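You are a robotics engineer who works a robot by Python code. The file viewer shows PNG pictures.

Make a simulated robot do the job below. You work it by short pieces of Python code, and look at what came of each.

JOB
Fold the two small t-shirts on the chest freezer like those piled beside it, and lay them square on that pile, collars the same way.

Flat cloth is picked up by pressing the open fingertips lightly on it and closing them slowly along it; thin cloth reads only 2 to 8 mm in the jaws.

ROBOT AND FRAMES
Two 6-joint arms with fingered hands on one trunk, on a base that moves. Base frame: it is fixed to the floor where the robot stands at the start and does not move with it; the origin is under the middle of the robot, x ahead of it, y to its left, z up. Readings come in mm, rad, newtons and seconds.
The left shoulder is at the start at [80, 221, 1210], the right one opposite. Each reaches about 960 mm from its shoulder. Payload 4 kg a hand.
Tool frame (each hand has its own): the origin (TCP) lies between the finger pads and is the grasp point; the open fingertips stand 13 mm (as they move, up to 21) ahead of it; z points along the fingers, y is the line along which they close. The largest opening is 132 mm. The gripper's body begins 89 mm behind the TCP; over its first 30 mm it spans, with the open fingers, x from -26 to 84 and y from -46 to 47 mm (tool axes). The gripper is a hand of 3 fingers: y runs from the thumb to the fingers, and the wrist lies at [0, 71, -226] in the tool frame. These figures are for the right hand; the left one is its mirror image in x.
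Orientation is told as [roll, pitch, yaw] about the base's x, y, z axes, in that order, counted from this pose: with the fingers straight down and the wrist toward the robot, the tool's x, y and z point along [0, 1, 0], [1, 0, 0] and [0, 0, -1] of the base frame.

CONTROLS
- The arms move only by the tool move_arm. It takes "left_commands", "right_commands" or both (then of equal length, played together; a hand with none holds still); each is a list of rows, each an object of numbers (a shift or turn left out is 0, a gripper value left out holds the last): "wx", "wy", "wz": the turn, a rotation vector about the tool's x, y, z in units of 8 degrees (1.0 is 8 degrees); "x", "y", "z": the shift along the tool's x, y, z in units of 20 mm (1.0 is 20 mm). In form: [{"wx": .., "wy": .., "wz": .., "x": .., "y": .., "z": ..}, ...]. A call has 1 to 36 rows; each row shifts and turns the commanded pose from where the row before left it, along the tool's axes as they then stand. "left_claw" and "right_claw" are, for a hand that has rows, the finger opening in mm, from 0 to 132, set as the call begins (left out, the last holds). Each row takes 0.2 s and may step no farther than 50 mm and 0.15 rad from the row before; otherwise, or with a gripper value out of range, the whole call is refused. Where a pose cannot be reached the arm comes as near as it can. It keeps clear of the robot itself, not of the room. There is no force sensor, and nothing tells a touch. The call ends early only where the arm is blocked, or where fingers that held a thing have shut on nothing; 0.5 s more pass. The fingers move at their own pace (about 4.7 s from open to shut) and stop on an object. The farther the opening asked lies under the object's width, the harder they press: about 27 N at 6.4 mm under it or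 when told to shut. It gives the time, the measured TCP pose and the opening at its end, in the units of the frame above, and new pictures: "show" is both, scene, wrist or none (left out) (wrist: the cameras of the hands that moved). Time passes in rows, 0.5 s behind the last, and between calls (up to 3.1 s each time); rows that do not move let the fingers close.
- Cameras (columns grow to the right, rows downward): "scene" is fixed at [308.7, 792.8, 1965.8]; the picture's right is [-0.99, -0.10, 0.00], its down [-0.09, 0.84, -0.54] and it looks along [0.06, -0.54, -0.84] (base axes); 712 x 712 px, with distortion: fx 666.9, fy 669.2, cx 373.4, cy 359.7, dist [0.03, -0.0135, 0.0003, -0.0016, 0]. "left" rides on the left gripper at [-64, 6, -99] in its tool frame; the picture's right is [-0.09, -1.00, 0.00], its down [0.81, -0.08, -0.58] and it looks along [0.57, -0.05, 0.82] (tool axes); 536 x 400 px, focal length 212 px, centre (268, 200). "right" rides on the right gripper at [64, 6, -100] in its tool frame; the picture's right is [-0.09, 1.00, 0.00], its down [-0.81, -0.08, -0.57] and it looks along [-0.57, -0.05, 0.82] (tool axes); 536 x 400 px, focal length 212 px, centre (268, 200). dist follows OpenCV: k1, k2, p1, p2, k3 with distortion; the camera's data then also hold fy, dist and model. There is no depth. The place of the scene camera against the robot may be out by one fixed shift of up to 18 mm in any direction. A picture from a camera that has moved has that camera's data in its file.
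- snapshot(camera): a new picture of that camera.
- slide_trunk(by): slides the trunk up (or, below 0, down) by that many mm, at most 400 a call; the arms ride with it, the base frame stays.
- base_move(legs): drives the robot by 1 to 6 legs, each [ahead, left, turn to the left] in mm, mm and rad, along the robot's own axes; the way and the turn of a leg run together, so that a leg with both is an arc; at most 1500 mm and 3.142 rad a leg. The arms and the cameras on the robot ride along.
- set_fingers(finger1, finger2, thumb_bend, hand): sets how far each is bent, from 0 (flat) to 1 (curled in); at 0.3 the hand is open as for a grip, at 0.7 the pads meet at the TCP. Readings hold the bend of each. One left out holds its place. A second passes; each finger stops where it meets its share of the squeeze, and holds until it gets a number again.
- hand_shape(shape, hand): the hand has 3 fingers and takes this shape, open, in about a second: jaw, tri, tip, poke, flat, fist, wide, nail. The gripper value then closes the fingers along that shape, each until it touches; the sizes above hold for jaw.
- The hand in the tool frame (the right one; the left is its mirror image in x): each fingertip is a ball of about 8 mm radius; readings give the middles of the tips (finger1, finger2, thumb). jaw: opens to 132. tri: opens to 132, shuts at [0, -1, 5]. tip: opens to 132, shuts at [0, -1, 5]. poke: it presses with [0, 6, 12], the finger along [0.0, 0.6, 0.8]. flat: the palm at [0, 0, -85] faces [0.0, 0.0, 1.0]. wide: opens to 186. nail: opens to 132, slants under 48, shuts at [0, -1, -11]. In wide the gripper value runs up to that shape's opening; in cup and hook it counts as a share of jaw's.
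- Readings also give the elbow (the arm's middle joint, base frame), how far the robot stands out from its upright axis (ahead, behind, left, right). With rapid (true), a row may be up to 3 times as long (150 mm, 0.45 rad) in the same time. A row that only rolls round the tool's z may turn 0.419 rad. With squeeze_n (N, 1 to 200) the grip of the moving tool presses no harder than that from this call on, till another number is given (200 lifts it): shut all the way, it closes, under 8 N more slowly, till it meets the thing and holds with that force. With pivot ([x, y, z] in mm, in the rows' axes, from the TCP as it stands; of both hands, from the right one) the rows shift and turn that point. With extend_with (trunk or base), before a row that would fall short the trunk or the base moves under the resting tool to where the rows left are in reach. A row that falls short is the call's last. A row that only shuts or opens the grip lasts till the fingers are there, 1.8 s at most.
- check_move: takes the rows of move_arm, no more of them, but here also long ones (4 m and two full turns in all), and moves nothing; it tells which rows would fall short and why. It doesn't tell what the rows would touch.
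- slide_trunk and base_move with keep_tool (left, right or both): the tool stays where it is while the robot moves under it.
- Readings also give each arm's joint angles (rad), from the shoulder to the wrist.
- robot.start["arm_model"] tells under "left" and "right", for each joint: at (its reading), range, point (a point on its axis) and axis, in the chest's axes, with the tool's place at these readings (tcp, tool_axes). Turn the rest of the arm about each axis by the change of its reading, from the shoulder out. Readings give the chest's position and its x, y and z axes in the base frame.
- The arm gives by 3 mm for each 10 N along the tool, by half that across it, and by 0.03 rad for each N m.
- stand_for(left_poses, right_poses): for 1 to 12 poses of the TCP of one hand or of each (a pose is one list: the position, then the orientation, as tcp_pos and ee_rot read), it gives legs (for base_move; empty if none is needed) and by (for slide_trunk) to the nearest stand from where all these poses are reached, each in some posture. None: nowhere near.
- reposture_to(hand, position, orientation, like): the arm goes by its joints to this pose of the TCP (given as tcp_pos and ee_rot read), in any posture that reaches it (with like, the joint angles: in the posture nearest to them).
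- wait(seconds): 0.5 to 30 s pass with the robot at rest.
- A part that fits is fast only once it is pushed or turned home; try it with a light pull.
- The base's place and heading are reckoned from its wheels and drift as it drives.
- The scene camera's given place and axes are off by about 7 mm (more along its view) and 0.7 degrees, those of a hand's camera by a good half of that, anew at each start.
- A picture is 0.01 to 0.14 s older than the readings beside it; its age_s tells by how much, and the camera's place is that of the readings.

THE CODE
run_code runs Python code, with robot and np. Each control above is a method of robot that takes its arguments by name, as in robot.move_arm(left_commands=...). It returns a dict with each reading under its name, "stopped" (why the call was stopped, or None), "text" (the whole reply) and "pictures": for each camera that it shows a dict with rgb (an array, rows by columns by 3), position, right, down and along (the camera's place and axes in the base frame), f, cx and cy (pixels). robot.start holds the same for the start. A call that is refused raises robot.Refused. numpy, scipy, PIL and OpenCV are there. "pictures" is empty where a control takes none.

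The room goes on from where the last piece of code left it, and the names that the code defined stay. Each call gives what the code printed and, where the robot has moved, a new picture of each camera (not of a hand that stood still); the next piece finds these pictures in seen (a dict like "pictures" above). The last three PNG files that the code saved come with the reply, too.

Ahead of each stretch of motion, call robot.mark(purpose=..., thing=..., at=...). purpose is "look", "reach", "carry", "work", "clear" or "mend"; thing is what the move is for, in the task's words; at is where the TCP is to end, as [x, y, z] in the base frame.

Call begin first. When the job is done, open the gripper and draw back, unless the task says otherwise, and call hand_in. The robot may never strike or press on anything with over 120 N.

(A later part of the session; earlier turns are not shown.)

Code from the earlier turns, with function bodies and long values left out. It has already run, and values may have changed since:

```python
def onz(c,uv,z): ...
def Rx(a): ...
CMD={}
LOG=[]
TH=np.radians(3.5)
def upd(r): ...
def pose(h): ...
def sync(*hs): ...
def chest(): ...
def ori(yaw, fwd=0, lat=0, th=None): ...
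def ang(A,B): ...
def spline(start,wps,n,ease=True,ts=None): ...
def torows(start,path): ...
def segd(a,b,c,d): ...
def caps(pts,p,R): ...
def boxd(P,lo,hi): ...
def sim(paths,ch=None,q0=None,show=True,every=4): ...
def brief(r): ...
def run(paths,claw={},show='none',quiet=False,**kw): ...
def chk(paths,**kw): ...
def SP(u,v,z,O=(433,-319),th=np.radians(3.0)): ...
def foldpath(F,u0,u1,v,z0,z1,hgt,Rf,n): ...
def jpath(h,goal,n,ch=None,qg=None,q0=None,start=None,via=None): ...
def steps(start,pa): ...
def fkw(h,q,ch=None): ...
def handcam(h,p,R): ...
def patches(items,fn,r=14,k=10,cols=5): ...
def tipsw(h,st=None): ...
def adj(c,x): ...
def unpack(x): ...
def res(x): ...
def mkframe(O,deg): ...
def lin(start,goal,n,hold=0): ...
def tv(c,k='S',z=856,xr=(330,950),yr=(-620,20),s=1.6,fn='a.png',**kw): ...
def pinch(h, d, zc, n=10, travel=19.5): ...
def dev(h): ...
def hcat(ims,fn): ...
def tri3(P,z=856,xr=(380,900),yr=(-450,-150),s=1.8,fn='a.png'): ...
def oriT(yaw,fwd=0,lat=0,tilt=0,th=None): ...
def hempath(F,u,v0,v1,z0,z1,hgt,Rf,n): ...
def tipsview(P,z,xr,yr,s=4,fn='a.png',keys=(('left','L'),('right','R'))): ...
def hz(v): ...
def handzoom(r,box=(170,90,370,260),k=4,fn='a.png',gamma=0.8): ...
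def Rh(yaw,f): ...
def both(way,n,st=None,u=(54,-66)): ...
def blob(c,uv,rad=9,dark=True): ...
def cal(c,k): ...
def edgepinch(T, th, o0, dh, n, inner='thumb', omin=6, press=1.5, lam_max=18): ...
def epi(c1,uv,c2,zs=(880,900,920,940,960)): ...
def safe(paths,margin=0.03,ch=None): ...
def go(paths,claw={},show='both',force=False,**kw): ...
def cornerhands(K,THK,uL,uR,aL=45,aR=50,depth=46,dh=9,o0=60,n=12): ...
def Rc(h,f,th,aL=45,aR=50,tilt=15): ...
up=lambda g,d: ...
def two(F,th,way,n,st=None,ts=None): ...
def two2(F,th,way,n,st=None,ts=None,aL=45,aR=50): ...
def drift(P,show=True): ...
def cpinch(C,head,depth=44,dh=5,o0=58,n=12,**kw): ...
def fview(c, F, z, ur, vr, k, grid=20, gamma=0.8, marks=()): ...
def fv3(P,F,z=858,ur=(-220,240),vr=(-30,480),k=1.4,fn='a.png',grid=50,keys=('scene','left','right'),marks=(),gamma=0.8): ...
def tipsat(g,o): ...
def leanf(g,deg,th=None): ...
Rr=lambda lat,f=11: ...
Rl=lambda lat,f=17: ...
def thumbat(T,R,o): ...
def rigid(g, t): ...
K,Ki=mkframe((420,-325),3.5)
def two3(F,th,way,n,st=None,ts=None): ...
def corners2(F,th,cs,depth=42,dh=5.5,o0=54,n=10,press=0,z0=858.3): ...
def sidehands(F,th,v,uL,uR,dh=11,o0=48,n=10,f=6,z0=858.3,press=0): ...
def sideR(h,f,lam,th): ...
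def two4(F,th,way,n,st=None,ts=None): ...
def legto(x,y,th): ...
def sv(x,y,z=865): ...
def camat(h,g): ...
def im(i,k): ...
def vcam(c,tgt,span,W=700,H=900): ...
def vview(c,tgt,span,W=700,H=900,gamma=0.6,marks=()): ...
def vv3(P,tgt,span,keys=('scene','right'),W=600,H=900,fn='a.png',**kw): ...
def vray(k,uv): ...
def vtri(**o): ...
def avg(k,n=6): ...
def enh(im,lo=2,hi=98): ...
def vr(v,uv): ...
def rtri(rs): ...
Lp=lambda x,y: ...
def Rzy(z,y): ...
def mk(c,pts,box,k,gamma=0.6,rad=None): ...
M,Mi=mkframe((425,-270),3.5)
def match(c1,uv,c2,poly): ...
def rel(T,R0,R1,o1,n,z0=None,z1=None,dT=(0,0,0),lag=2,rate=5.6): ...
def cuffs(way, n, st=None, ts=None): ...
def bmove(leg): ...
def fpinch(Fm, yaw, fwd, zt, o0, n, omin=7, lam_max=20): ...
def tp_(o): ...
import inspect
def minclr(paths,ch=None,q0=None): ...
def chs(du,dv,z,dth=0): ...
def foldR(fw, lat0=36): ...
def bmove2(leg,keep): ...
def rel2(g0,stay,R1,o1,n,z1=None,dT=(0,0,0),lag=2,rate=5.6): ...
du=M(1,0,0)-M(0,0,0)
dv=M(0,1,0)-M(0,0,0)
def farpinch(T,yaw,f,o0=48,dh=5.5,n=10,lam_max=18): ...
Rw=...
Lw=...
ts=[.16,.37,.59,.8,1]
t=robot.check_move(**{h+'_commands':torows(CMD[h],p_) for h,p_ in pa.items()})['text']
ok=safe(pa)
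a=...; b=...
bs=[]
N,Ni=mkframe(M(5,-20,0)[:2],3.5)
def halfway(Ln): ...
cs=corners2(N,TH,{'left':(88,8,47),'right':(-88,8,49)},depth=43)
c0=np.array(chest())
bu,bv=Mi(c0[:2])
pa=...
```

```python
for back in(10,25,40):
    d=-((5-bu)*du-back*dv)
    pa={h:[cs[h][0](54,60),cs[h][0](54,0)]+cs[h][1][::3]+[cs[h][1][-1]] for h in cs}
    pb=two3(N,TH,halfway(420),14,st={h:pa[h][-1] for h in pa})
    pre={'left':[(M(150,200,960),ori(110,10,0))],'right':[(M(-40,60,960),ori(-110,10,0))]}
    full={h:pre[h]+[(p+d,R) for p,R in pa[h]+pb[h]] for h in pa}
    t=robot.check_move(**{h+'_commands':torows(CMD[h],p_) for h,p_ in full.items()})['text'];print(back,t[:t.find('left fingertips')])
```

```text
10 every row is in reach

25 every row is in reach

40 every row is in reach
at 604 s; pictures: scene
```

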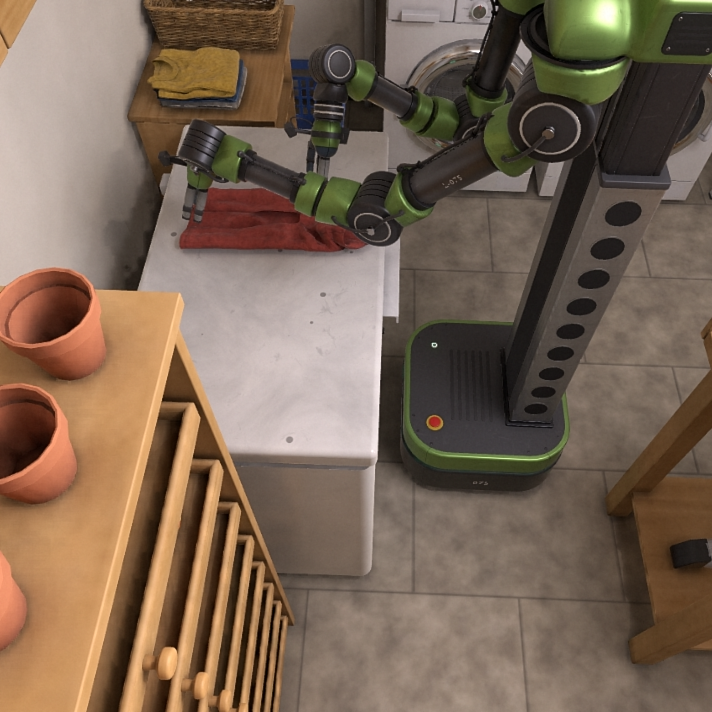

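```python
pa={h:[cs[h][0](54,60),cs[h][0](54,0)]+cs[h][1][::3]+[cs[h][1][-1]] for h in cs}
pb=two3(N,TH,halfway(420),24,st={h:pa[h][-1] for h in pa})
full={h:pre[h]+pa[h]+pb[h] for h in pa}
t=robot.check_move(**{h+'_commands':torows(CMD[h],p_) for h,p_ in full.items()})['text'];print(t[:t.find('left fingertips')])
sim(full,every=3);
```

```text
every row is in reach

 0 | l [ 615 -108  960] q[-0.13  0.19  1.95  0.58 -1.6   2.19] e0 dq0.78 freezer140 | r [ 487 -306  960] q[-0.23 -0.14  2.34  0.54 -1.62  2.27] e0 dq0.47 freezer170  self140 
 3 | l [ 418 -188  865] q[-0.52 -0.35  2.22  0.23 -1.11  2.83] e0 dq0.02 freezer77 | r [ 427 -342  865] q[-0.13 -0.43  2.27  0.53 -1.25  2.39] e0 dq0.02 freezer77  self74 
 6 | l [ 429 -199  865] q[-0.51 -0.39  2.21  0.3  -0.93  2.77] e0 dq0.00 freezer74 | r [ 437 -330  865] q[-0.09 -0.46  2.25  0.67 -1.13  2.29] e0 dq0.00 freezer74  self68 
 9 | l [ 439 -206  894] q[-0.53 -0.38  2.27  0.26 -0.96  2.81] e0 dq0.03 freezer102 | r [ 446 -322  894] q[-0.12 -0.46  2.32  0.63 -1.11  2.36] e0 dq0.04 freezer102  self54 
12 | l [ 467 -204  953] q[-0.51 -0.3   2.36  0.24 -1.06  2.79] e0 dq0.04 freezer159 | r [ 474 -320  953] q[-0.12 -0.38  2.42  0.59 -1.19  2.41] e0 dq0.04 freezer159  self54 
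15 | l [ 528 -201 1010] q[-0.42 -0.09  2.35  0.27 -1.22  2.76] e0 dq0.08 freezer204 | r [ 535 -316 1010] q[-0.11 -0.15  2.41  0.56 -1.33  2.51] e0 dq0.09 freezer214  self53 
18 | l [ 621 -195 1028] q[-0.33  0.19  2.1   0.29 -1.34  2.83] e0 dq0.11 freezer143 | r [ 628 -311 1028] q[-0.1   0.16  2.16  0.49 -1.42  2.66] e0 dq0.11 freezer147  self52 
21 | l [ 701 -190  976] q[-0.27  0.44  1.63  0.3  -1.33  2.92] e0 dq0.18 freezer146 | r [ 709 -306  976] q[-0.1   0.41  1.68  0.42 -1.41  2.77] e0 dq0.17 freezer141  self49 
24 | l [ 751 -187  903] q[-0.25  0.65  1.09  0.29 -1.19  2.92] e0 dq0.17 freezer113 | r [ 758 -303  903] q[-0.11  0.61  1.17  0.37 -1.27  2.77] e0 dq0.16 freezer113  self42 
27 | l [ 801 -184  898] q[-0.28  0.65  1.05  0.19 -0.95  2.85] e0 dq0.09 freezer110 | r [ 808 -300  898] q[-0.14  0.6   1.15  0.31 -1.02  2.67] e0 dq0.09 freezer110  self25 
30 | l [ 835 -182  889] q[-0.27  0.66  0.97  0.22 -0.73  2.77] e0 dq0.08 freezer98 | r [ 842 -298  889] q[-0.13  0.61  1.06  0.37 -0.82  2.57] e0 dq0.08 freezer98  self30 
31 | l [ 847 -181  875] q[-0.27  0.69  0.86  0.24 -0.64  2.73] e0 dq0.11 freezer83 | r [ 854 -297  875] q[-0.13  0.63  0.97  0.41 -0.73  2.52] e0 dq0.10 freezer83  self30
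at 604 s; pictures: scene
```

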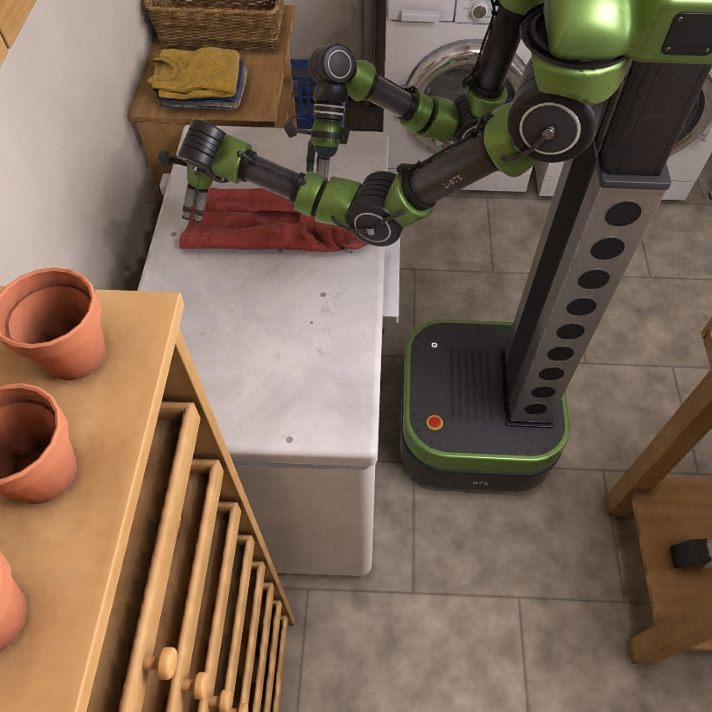

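```python
hl=(M(80,22,945),Rc('left',6,TH,52,52,8));hr=(M(-70,22,945),Rc('right',6,TH,52,52,8))
b=spline(CMD['right'],[(M(-8,110,925),ori(-86,10,0)),(M(0,108,881),ori(-90,8,0))],7)
b+=[b[-1]]
b+=spline(b[-1],[(M(-3,105,915),ori(-92,8,0)),(M(-40,62,945),ori(-110,8,3)),hr],10)
a=spline(CMD['left'],[(M(85,300,948),ori(95,14,0)),(M(115,170,958),ori(108,10,-3)),(M(105,70,955),ori(120,9,-4)),hl],18)
pa={'left':a,'right':b}
sim(pa,every=3);ok=safe(pa)
t=robot.check_move(**{h+'_commands':torows(CMD[h],p_) for h,p_ in pa.items()})['text'];print(ok,t[:100],minclr(pa)[0])
if ok and t.startswith('every') and minclr(pa)[0]>15:
    robot.mark(purpose='work',thing='folded sleeves of the red t-shirt',at=b[6][0].tolist())
    r=go({h:v[:8] for h,v in pa.items()},show='none')
    robot.mark(purpose='reach',thing='shoulder corners of the red t-shirt',at=hr[0].tolist())
    r=go({h:v[8:] for h,v in pa.items()},{'left':54,'right':54},show='both')
    P=r['pictures'];print(drift(P))
    fv3(P,M,z=865,ur=(-140,160),vr=(-70,230),k=2,fn='a.png',grid=20)
```

```text
0 | l [ 779 -204  929] q[-0.28  0.61  1.21  0.57 -1.35  1.76] e0 dq0.04 freezer135 | r [ 537 -297  945] q[-0.19  0.04  2.12  0.69 -1.85  1.82] e0 dq0.03 freezer154  self112 
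 3 | l [ 738 -174  944] q[-0.23  0.5   1.44  0.6  -1.48  1.86] e0 dq0.08 freezer152 | r [ 535 -269  918] q[-0.26  0.03  2.04  0.65 -1.72  1.93] e0 dq0.04 freezer128  self116 
 6 | l [ 673 -155  953] q[-0.2   0.34  1.72  0.61 -1.55  2.03] e0 dq0.10 freezer136 | r [ 533 -263  881] q[-0.27  0.    1.96  0.63 -1.61  1.93] e0 dq0.03 freezer92  self89 
 9 | l [ 593 -145  958] q[-0.19  0.14  2.    0.61 -1.57  2.21] e0 dq0.09 freezer147 | r [ 530 -266  915] q[-0.27  0.02  2.05  0.63 -1.68  2.01] e0 dq0.05 freezer126  self50 
12 | l [ 517 -154  956] q[-0.26 -0.06  2.23  0.51 -1.49  2.41] e0 dq0.07 freezer167 | r [ 498 -298  944] q[-0.2  -0.11  2.25  0.62 -1.62  2.21] e0 dq0.08 freezer154  self61 
15 | l [ 464 -173  951] q[-0.38 -0.22  2.36  0.39 -1.34  2.6 ] e0 dq0.07 freezer161 | r [ 465 -328  945] q[-0.12 -0.29  2.39  0.6  -1.45  2.33] e0 dq0.06 freezer155  self79 
17 | l [ 442 -189  945] q[-0.48 -0.3   2.39  0.29 -1.23  2.72] e0 dq0.06 freezer154 | r [ 451 -339  945] q[-0.09 -0.37  2.44  0.59 -1.37  2.37] e0 dq0.04 freezer154  self78 
True every row is in reach
left fingertips at the last pose, as now bent (base frame): [[437.0, -162.0, 9 46.69051001726817
t 606.1 stopped None
left [ 646.4 -148.5  955.1] dev [-0.26  1.53 -0.61] rot0.003 open 31.8 q [-0.19  0.27  1.83  0.61 -1.57  2.09] tips [[-12.5, 23.3, 5.0], [12.4, 24.3, 5.2], [0.2, -25.0, 4.1]]
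right [ 533.8 -262.   879.9] dev [ 1.    1.41 -1.1 ] rot0.003 open 35.1 q [-0.28  0.01  1.96  0.63 -1.61  1.93] tips [[12.1, 24.2, 4.8], [-11.8, 25.1, 5.7], [-0.5, -26.0, 3.8]]
t 609.4 stopped None
left [ 441.4 -188.   944.6] dev [-0.68  0.81 -0.4 ] rot0.002 open 53.6 q [-0.48 -0.3   2.39  0.29 -1.23  2.72] tips [[-12.4, 34.8, 5.1], [12.1, 34.4, 4.8], [-0.2, -36.3, 4.1]]
right [ 451.7 -336.6  944.5] dev [ 0.47  1.93 -0.5 ] rot0.005 open 54.0 q [-0.1  -0.36  2.44  0.58 -1.37  2.38] tips [[11.8, 35.1, 5.7], [-11.7, 35.3, 4.8], [-0.3, -36.3, 4.6]]
None
at 609 s; pictures: scene, right, left, a.png
```

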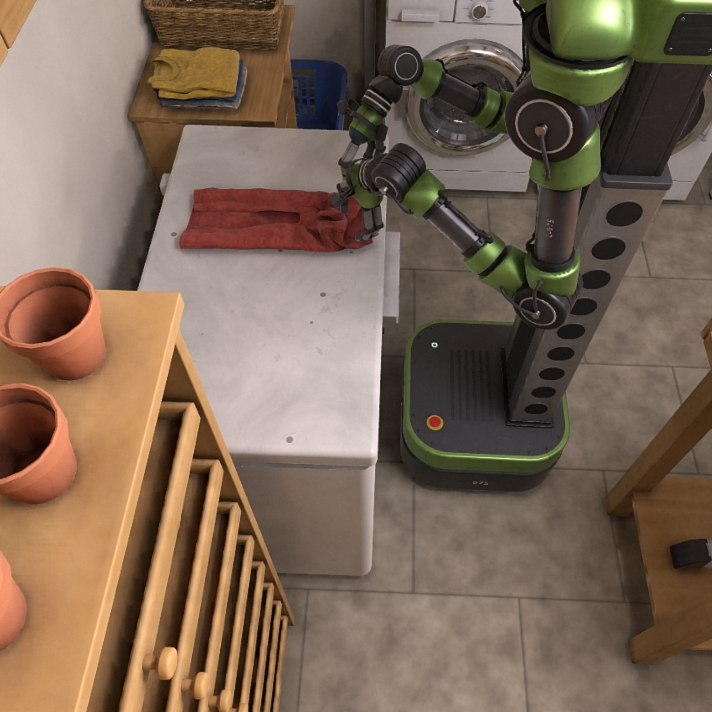

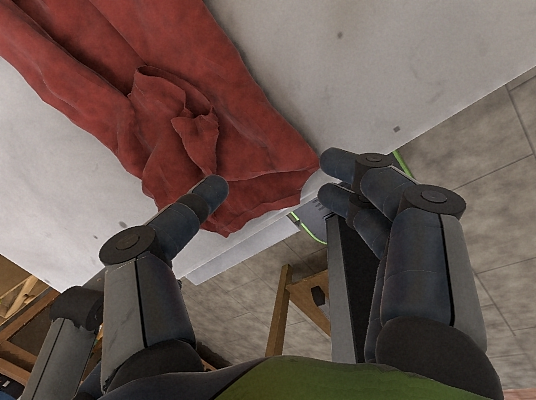

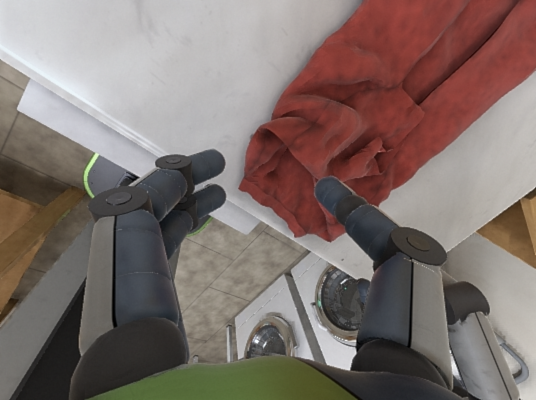

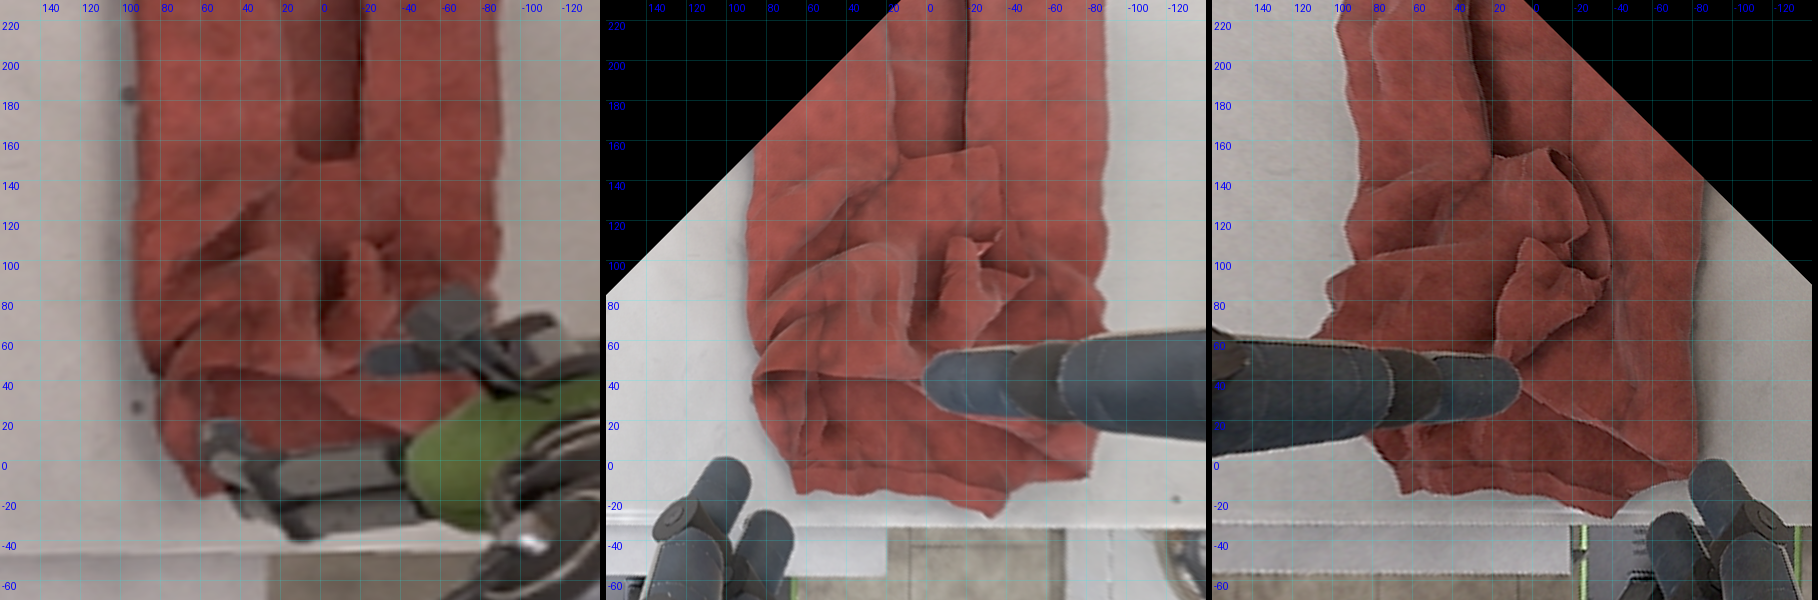

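```python
L_=cal(avg('left',5),'L');R_=cal(avg('right',5),'R');S_=cal(avg('scene',5),'S')
hcat([mk(L_,[],(220,40,430,260),4,0.65),mk(R_,[],(100,40,330,260),4,0.5)],'a.png')
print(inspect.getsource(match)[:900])
```

```text
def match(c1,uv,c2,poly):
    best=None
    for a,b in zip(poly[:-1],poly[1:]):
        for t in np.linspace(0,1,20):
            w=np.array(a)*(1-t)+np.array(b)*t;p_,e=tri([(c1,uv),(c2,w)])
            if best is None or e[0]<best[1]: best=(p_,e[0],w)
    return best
at 609 s; pictures: a.png
```

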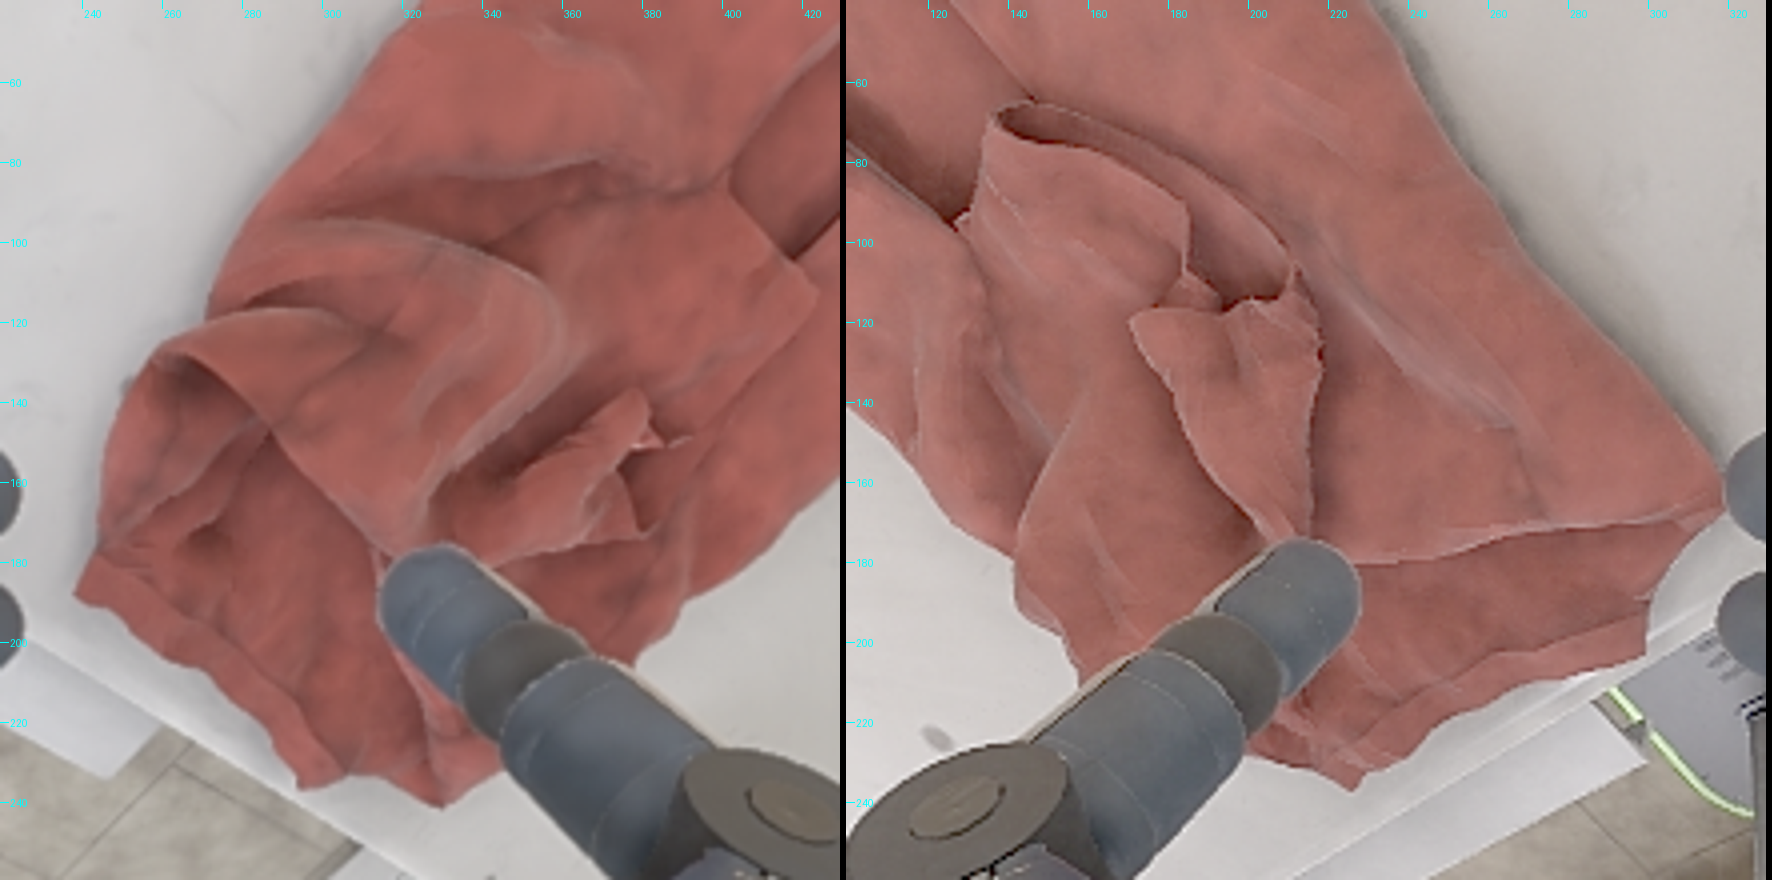

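```python
pts=[onz(L_,(263,128),z) for z in(860,875,890,905,920)]
pts2=[onz(L_,(354,122),z) for z in(860,875,890,905,920)]
pts3=[onz(L_,(380,138),z) for z in(860,875,890,905,920)]
for ps in(pts,pts2,pts3): print([Mi(p).round() for p in ps])
hcat([mk(S_,pts+pts2,(295,190,385,262),10,0.6,1),mk(R_,pts+pts2+pts3,(80,80,260,260),4,0.5,1)],'a.png')
print(Mi(L_['position']),L_['position'][2],Mi(R_['position']))
```

```text
[array([82., 42.]), array([86., 42.]), array([91., 43.]), array([95., 43.]), array([100.,  44.])]
[array([ 17., 103.]), array([26., 99.]), array([36., 95.]), array([45., 90.]), array([55., 86.])]
[array([-20., 113.]), array([ -8., 108.]), array([  5., 103.]), array([17., 98.]), array([30., 93.])]
[138.27  48.79] 1051.1704808591016 [-120.93   51.55]
at 609 s; pictures: a.png
```

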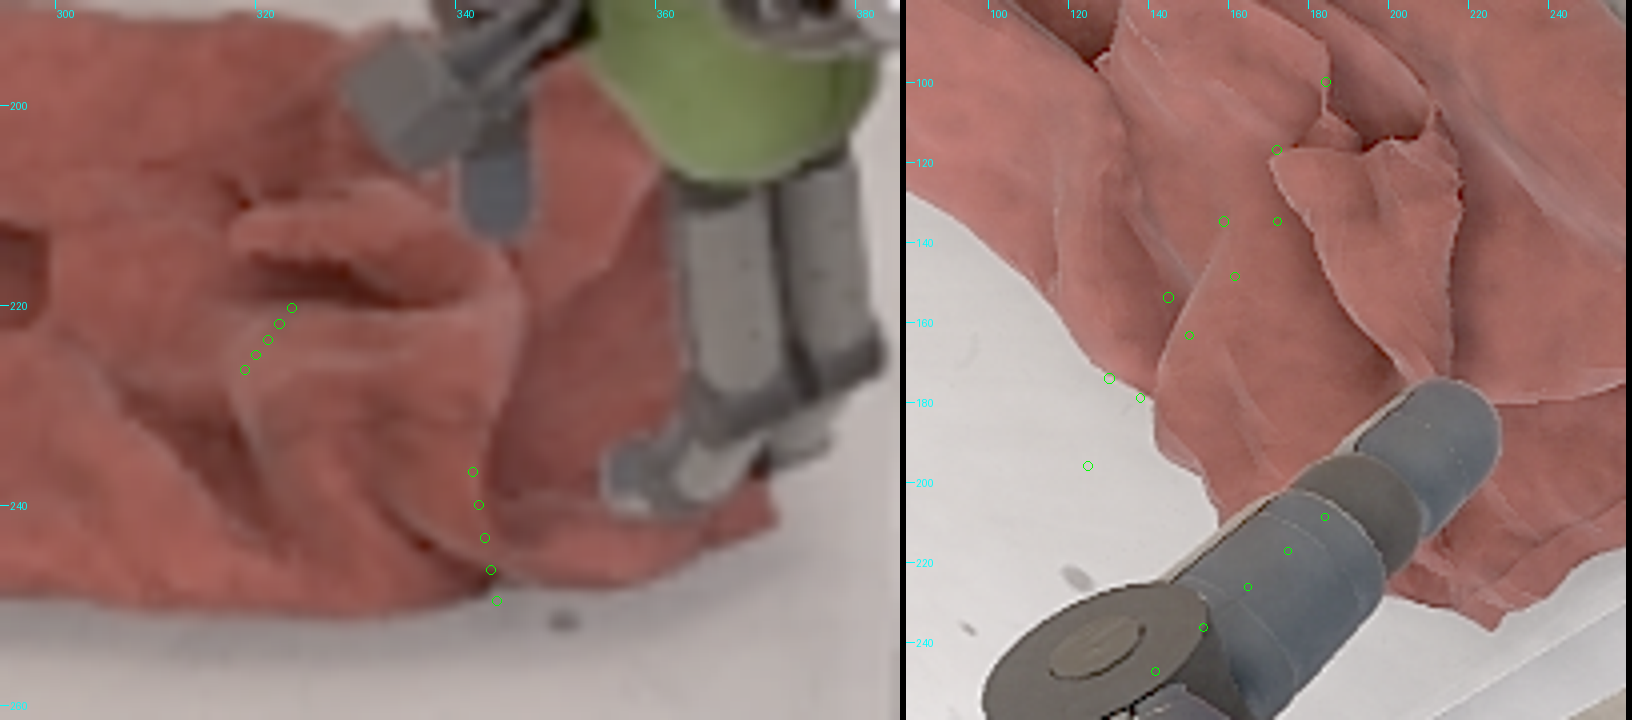

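```python
csR=corners2(M,TH,{'right':(-80,-9,49)},depth=43)['right']
atL,pinL=edgepinch(M(58,22,866),TH-np.radians(51),54,7.5,10,omin=7,press=0)
g=atL(54,0.5)
off=lambda u,v,z:(g[0]+u*du+v*dv+[0,0,z],g[1])
a=spline(CMD['left'],[off(16,35,44),off(14,30,26),off(9,18,13),off(3,6,4),g],13,ts=[.3,.48,.68,.87,1])
b=spline(CMD['right'],[csR[0](54,25),csR[0](54,0.5)],7);b+=[b[-1]]*6
pa={'left':a,'right':b}
sim(pa,every=4);ok=safe(pa)
full={'left':a+pinL,'right':b+csR[1]}
t=robot.check_move(**{h+'_commands':torows(CMD[h],p_) for h,p_ in full.items()})['text'];print(ok,t[:100],minclr(full)[:3])
if ok and t.startswith('every'):
    robot.mark(purpose='reach',thing='shoulder corners of the red t-shirt',at=g[0].tolist())
    r=go(pa,show='both');P=r['pictures']
    fv3(P,M,z=862,ur=(-140,160),vr=(-70,230),k=2,fn='a.png',grid=20)
```

```text
0 | l [ 445 -183  940] q[-0.45 -0.28  2.37  0.32 -1.25  2.7 ] e0 dq0.03 freezer149 | r [ 445 -340  938] q[-0.09 -0.37  2.43  0.58 -1.37  2.38] e0 dq0.01 freezer148  self84 
 4 | l [ 453 -167  905] q[-0.37 -0.24  2.26  0.38 -1.3   2.66] e0 dq0.03 freezer117 | r [ 425 -345  886] q[-0.13 -0.4   2.33  0.51 -1.33  2.44] e0 dq0.04 freezer98  self100 
 8 | l [ 433 -176  877] q[-0.42 -0.31  2.22  0.35 -1.19  2.68] e0 dq0.02 freezer88 | r [ 425 -345  866] q[-0.13 -0.41  2.27  0.51 -1.27  2.4 ] e0 dq0.00 freezer78  self88 
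12 | l [ 419 -184  867] q[-0.48 -0.34  2.22  0.32 -1.14  2.72] e0 dq0.01 freezer78 | r [ 425 -345  866] q[-0.13 -0.41  2.27  0.51 -1.27  2.4 ] e0 dq0.00 freezer78  self80 
True every row is in reach
left fingertips at the last pose, as now bent (base frame): [[422.0, -168.0, 8 (np.float64(65.66656193961862), 8.306310322458355e-12, {'left': array([0.48, 0.41, 0.  , 2.37, 0.49, 1.31, 2.72]), 'right': array([0.14, 0.44, 0.  , 2.43, 0.66, 1.37, 2.44])})
t 612.6 stopped None
left [ 418.2 -183.3  867.6] dev [-1.06  1.1   0.57] rot0.003 open 53.6 q [-0.48 -0.35  2.23  0.31 -1.13  2.72] tips [[-12.4, 34.8, 5.1], [11.9, 33.5, 5.3], [-0.2, -36.3, 4.1]]
right [ 426.1 -343.2  867.1] dev [0.77 1.43 1.26] rot0.003 open 54.0 q [-0.14 -0.41  2.28  0.51 -1.27  2.41] tips [[11.8, 35.1, 5.7], [-11.7, 35.3, 4.8], [-0.3, -36.3, 4.6]]
at 613 s; pictures: scene, right, left, a.png
```

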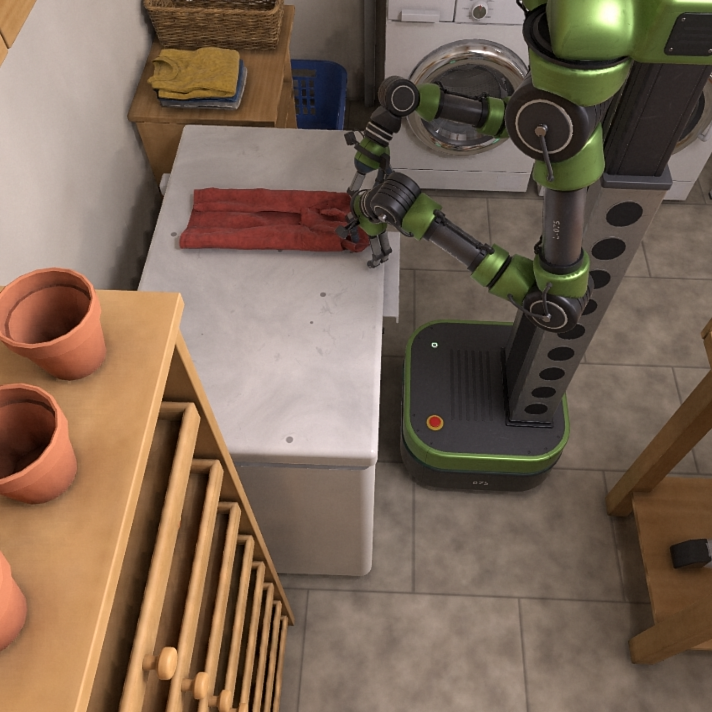

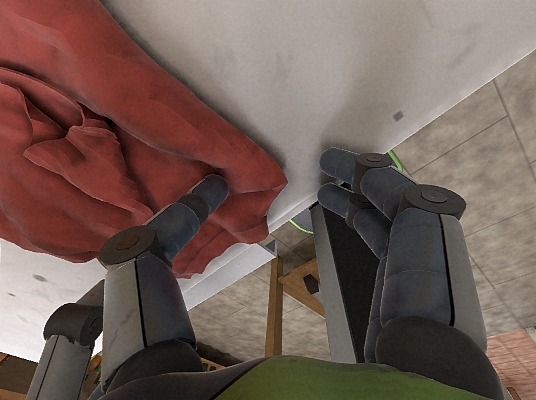

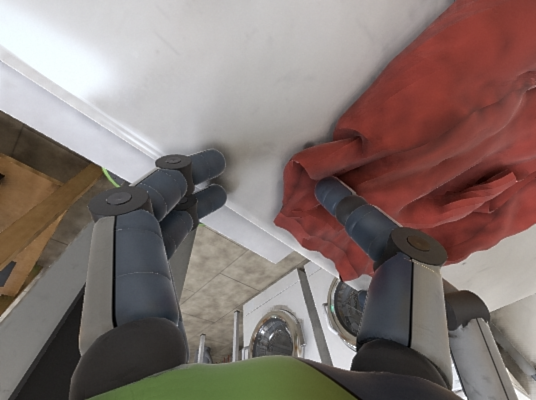

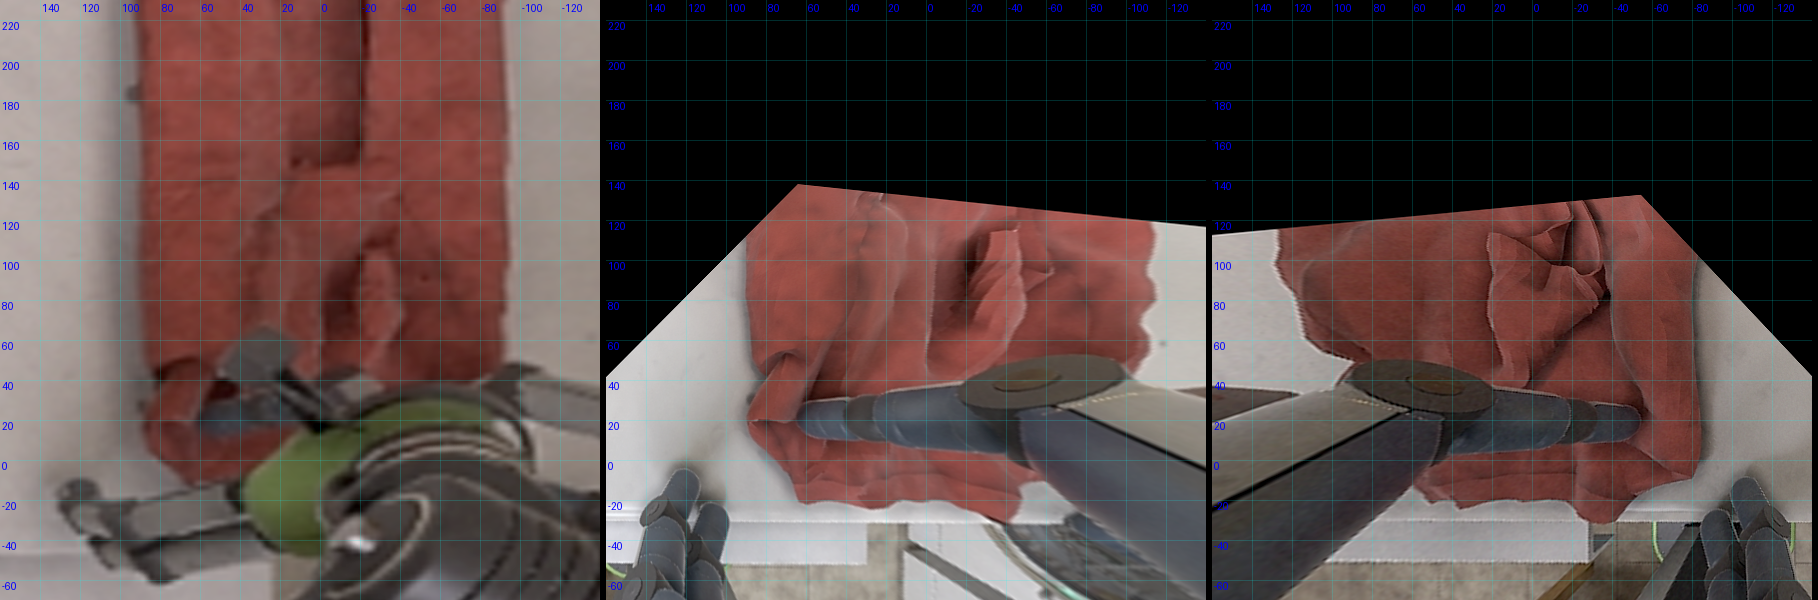

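```python
r=go({'left':pinL,'right':csR[1]},{'left':0,'right':0},show='both');P=r['pictures']
L_=cal(P['left'],'L');R_=cal(P['right'],'R')
hcat([mk(L_,[],(190,70,400,280),4,0.65),mk(R_,[],(140,70,350,280),4,0.5)],'a.png')
print(Mi(CMD['left'][0]),Mi(CMD['right'][0]))
```

```text
t 615.3 stopped None
left [ 433.5 -199.   867.5] dev [-1.31  2.37  1.12] rot0.004 open 0.0 q [-0.44 -0.41  2.2   0.48 -0.88  2.58] tips [[-13.0, 8.5, 7.2], [11.8, 8.3, 7.0], [0.1, -8.1, 6.2]]
right [ 440.1 -324.8  867.1] dev [0.73 1.53 1.86] rot0.003 open 0.0 q [-0.11 -0.44  2.25  0.66 -1.13  2.31] tips [[11.8, 10.3, 5.7], [-11.6, 12.8, 5.1], [0.0, -6.1, 4.8]]
[67.9  13.98] [-57.11  10.9 ]
at 615 s; pictures: scene, right, left, a.png
```

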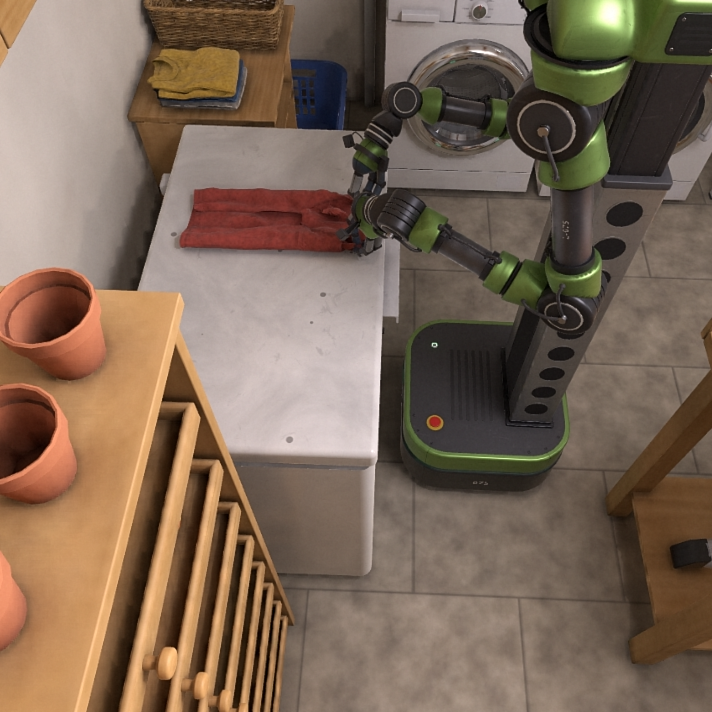

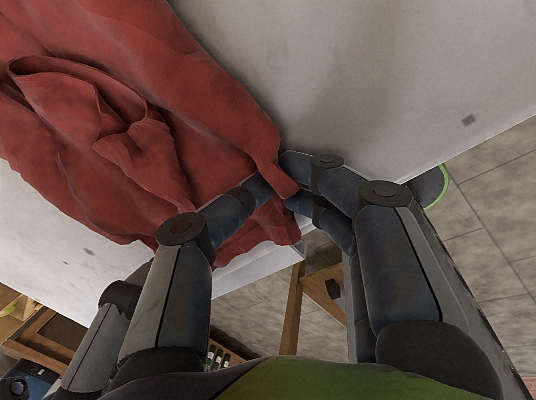

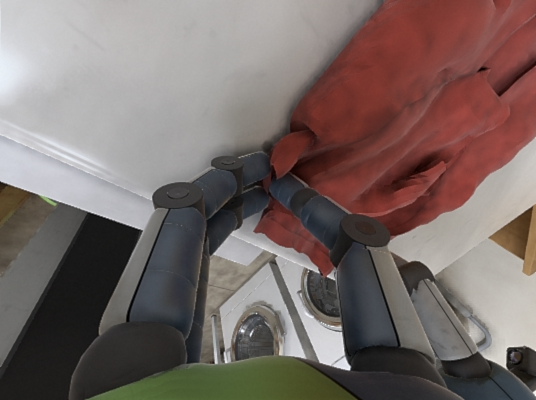

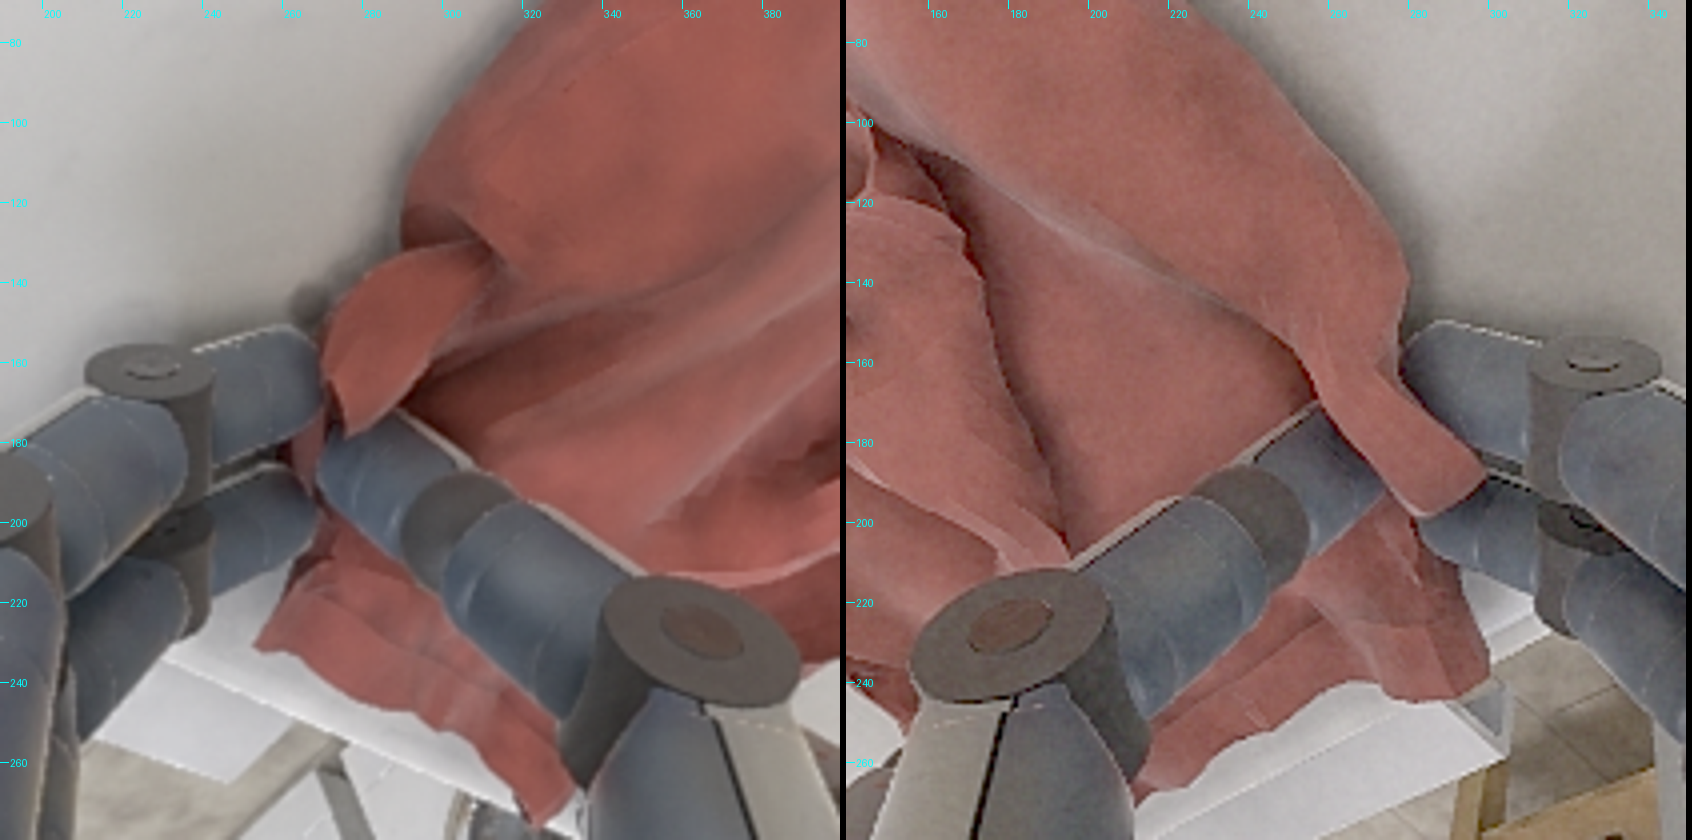

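```python
way=[(0.5,62.5,41,900,3,14,49),(0.5,62.5,72,955,8,14,49),(0.5,62.5,128,1002,10,14,47),(0.5,62.5,194,1020,6,14,43),(0.5,62.5,243,1014,3,14,41),(0.5,62.5,290,987,-6,14,38),(0.5,62.5,330,948,-15,14,35),(0.5,62.5,360,914,-20,13,33)]
pa=two3(N,TH,way,30)
sim(pa,every=5);ok=safe(pa)
t=robot.check_move(**{h+'_commands':torows(CMD[h],p_) for h,p_ in pa.items()})['text'];print(ok,t[:100],minclr(pa)[:3])
if ok and t.startswith('every'):
    robot.mark(purpose='work',thing='collar half of the red t-shirt',at=pa['right'][-1][0].tolist())
    r=go(pa,show='both');P=r['pictures'];print(drift(P))
    fv3(P,M,z=868,ur=(-160,170),vr=(110,470),k=1.8,fn='a.png',grid=20)
```

```text
0 | l [ 436 -201  874] q[-0.46 -0.39  2.21  0.45 -0.9   2.61] e0 dq0.03 freezer81 | r [ 441 -326  873] q[-0.09 -0.44  2.26  0.66 -1.14  2.3 ] e0 dq0.01 freezer82  self65 
 5 | l [ 455 -200  929] q[-0.48 -0.33  2.32  0.31 -1.03  2.72] e0 dq0.02 freezer135 | r [ 462 -325  927] q[-0.08 -0.4   2.37  0.65 -1.19  2.33] e0 dq0.02 freezer134  self63 
10 | l [ 509 -197  990] q[-0.42 -0.16  2.35  0.31 -1.18  2.72] e0 dq0.05 freezer195 | r [ 516 -322  990] q[-0.08 -0.22  2.4   0.61 -1.3   2.44] e0 dq0.05 freezer194  self63 
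15 | l [ 596 -191 1020] q[-0.33  0.12  2.16  0.32 -1.31  2.78] e0 dq0.06 freezer156 | r [ 603 -316 1020] q[-0.08  0.08  2.22  0.53 -1.4   2.6 ] e0 dq0.06 freezer163  self61 
20 | l [ 681 -186  994] q[-0.27  0.37  1.78  0.34 -1.32  2.83] e0 dq0.09 freezer140 | r [ 689 -311  994] q[-0.08  0.34  1.83  0.49 -1.41  2.68] e0 dq0.09 freezer137  self60 
25 | l [ 734 -183  944] q[-0.24  0.57  1.34  0.35 -1.27  2.86] e0 dq0.08 freezer154 | r [ 742 -308  944] q[-0.08  0.53  1.4   0.45 -1.36  2.72] e0 dq0.08 freezer154  self59 
29 | l [ 760 -181  914] q[-0.23  0.69  1.05  0.36 -1.19  2.85] e0 dq0.07 freezer124 | r [ 768 -306  914] q[-0.08  0.65  1.12  0.43 -1.28  2.71] e0 dq0.06 freezer124  self56 
True every row is in reach
left fingertips at the last pose, as now bent (base frame): [[759.0, -167.0, 9 (np.float64(55.953767535960196), 1.819620090427611e-11, {'left': array([0.49, 0.69, 0.  , 2.36, 0.45, 1.33, 2.86]), 'right': array([0.09, 0.65, 0.  , 2.41, 0.66, 1.41, 2.72])})
t 622.5 stopped None
left [ 759.8 -180.4  913.5] dev [-0.41  0.97 -0.5 ] rot0.005 open 0.0 q [-0.22  0.67  1.11  0.35 -1.22  2.86] tips [[-12.2, 7.3, 5.7], [11.8, 5.8, 5.5], [0.1, -5.0, 3.4]]
right [ 769.1 -304.5  912.9] dev [ 1.25  1.64 -1.1 ] rot0.003 open 0.0 q [-0.09  0.64  1.15  0.43 -1.29  2.72] tips [[12.3, 6.0, 5.6], [-12.3, 5.0, 4.9], [-0.4, -6.5, 4.0]]
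left 0 [-3.65 -9.56]
right 0 [-5.29 -5.8 ]
[-4.47 -7.68  0.  ]
at 623 s; pictures: scene, right, left, a.png
```

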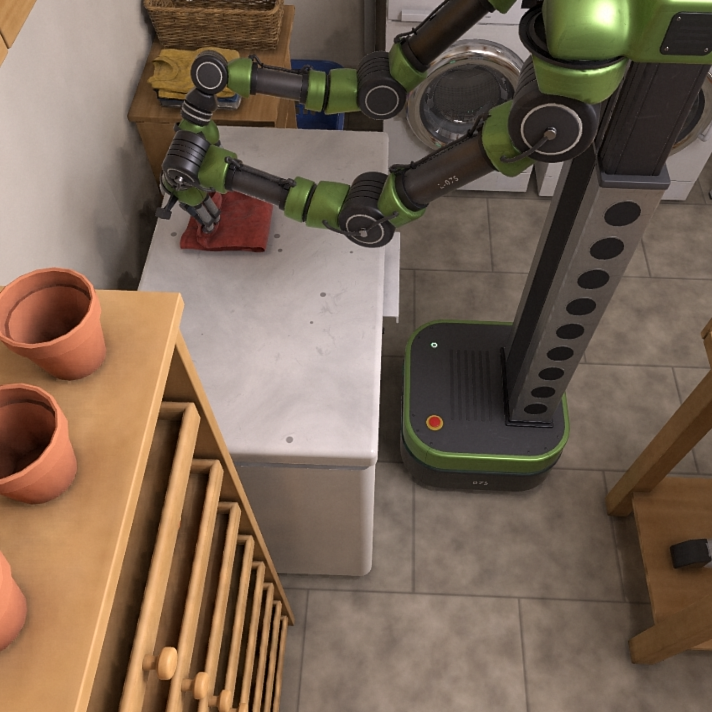

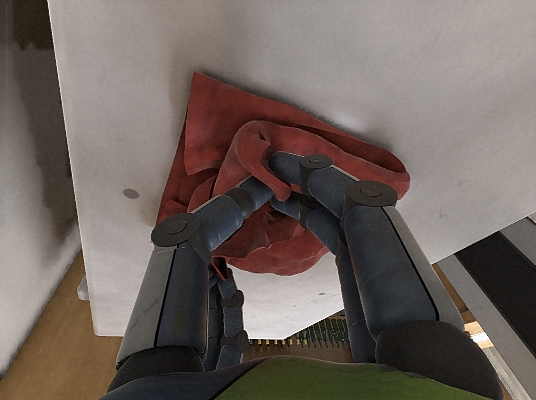

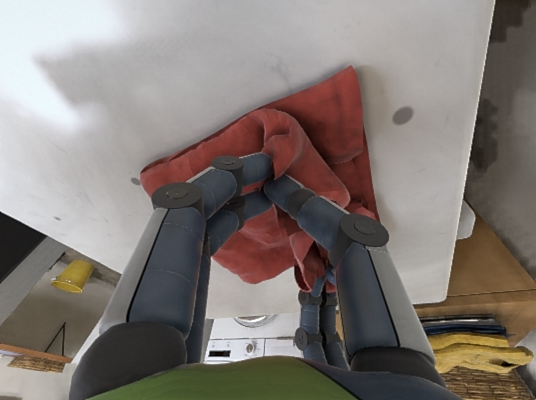

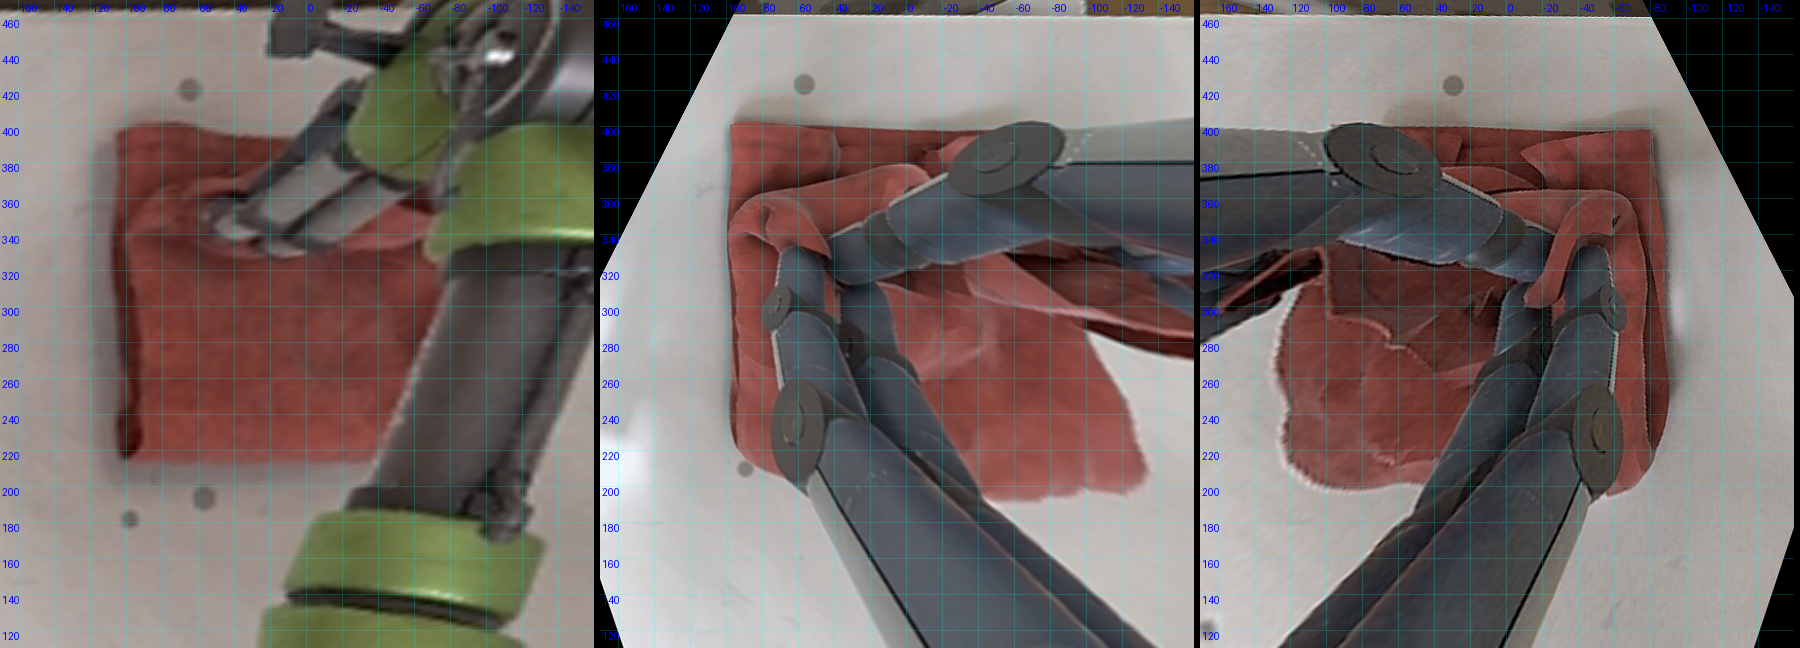

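```python
way=[(0.5,62.5,328,950,-15,14,35),(0.5,62.5,282,984,-6,14,38),(0.5,62.5,236,998,2,14,41)]
pa=two3(N,TH,way,11)
ok=safe(pa);print(ok,minclr(pa)[:3])
if ok:
    robot.mark(purpose='mend',thing='half fold of the red t-shirt',at=pa['right'][-1][0].tolist())
    r=go(pa,show='both');P=r['pictures'];print(drift(P))
    fv3(P,M,z=862,ur=(-160,170),vr=(110,470),k=1.8,fn='a.png',grid=20)
```

```text
True (np.float64(56.53670156202074), 7.036971669847024e-13, {'left': array([0.3 , 0.64, 0.  , 2.  , 0.35, 1.33, 2.87]), 'right': array([0.09, 0.61, 0.  , 2.05, 0.51, 1.41, 2.73])})
t 625.3 stopped None
left [ 636.3 -187.9  997.7] dev [-0.15  1.04 -0.3 ] rot0.004 open 0.0 q [-0.3   0.2   2.01  0.33 -1.3   2.79] tips [[-12.2, 7.3, 5.7], [11.8, 5.8, 5.5], [0.1, -5.0, 3.4]]
right [ 645.4 -311.9  997.1] dev [ 1.32  1.81 -0.9 ] rot0.005 open 0.0 q [-0.09  0.18  2.04  0.51 -1.38  2.62] tips [[12.3, 6.0, 5.6], [-12.3, 5.0, 4.9], [-0.4, -6.5, 4.0]]
right 0 [-6.38 -9.28]
[-6.38 -9.28  0.  ]
at 625 s; pictures: scene, right, left, a.png
```

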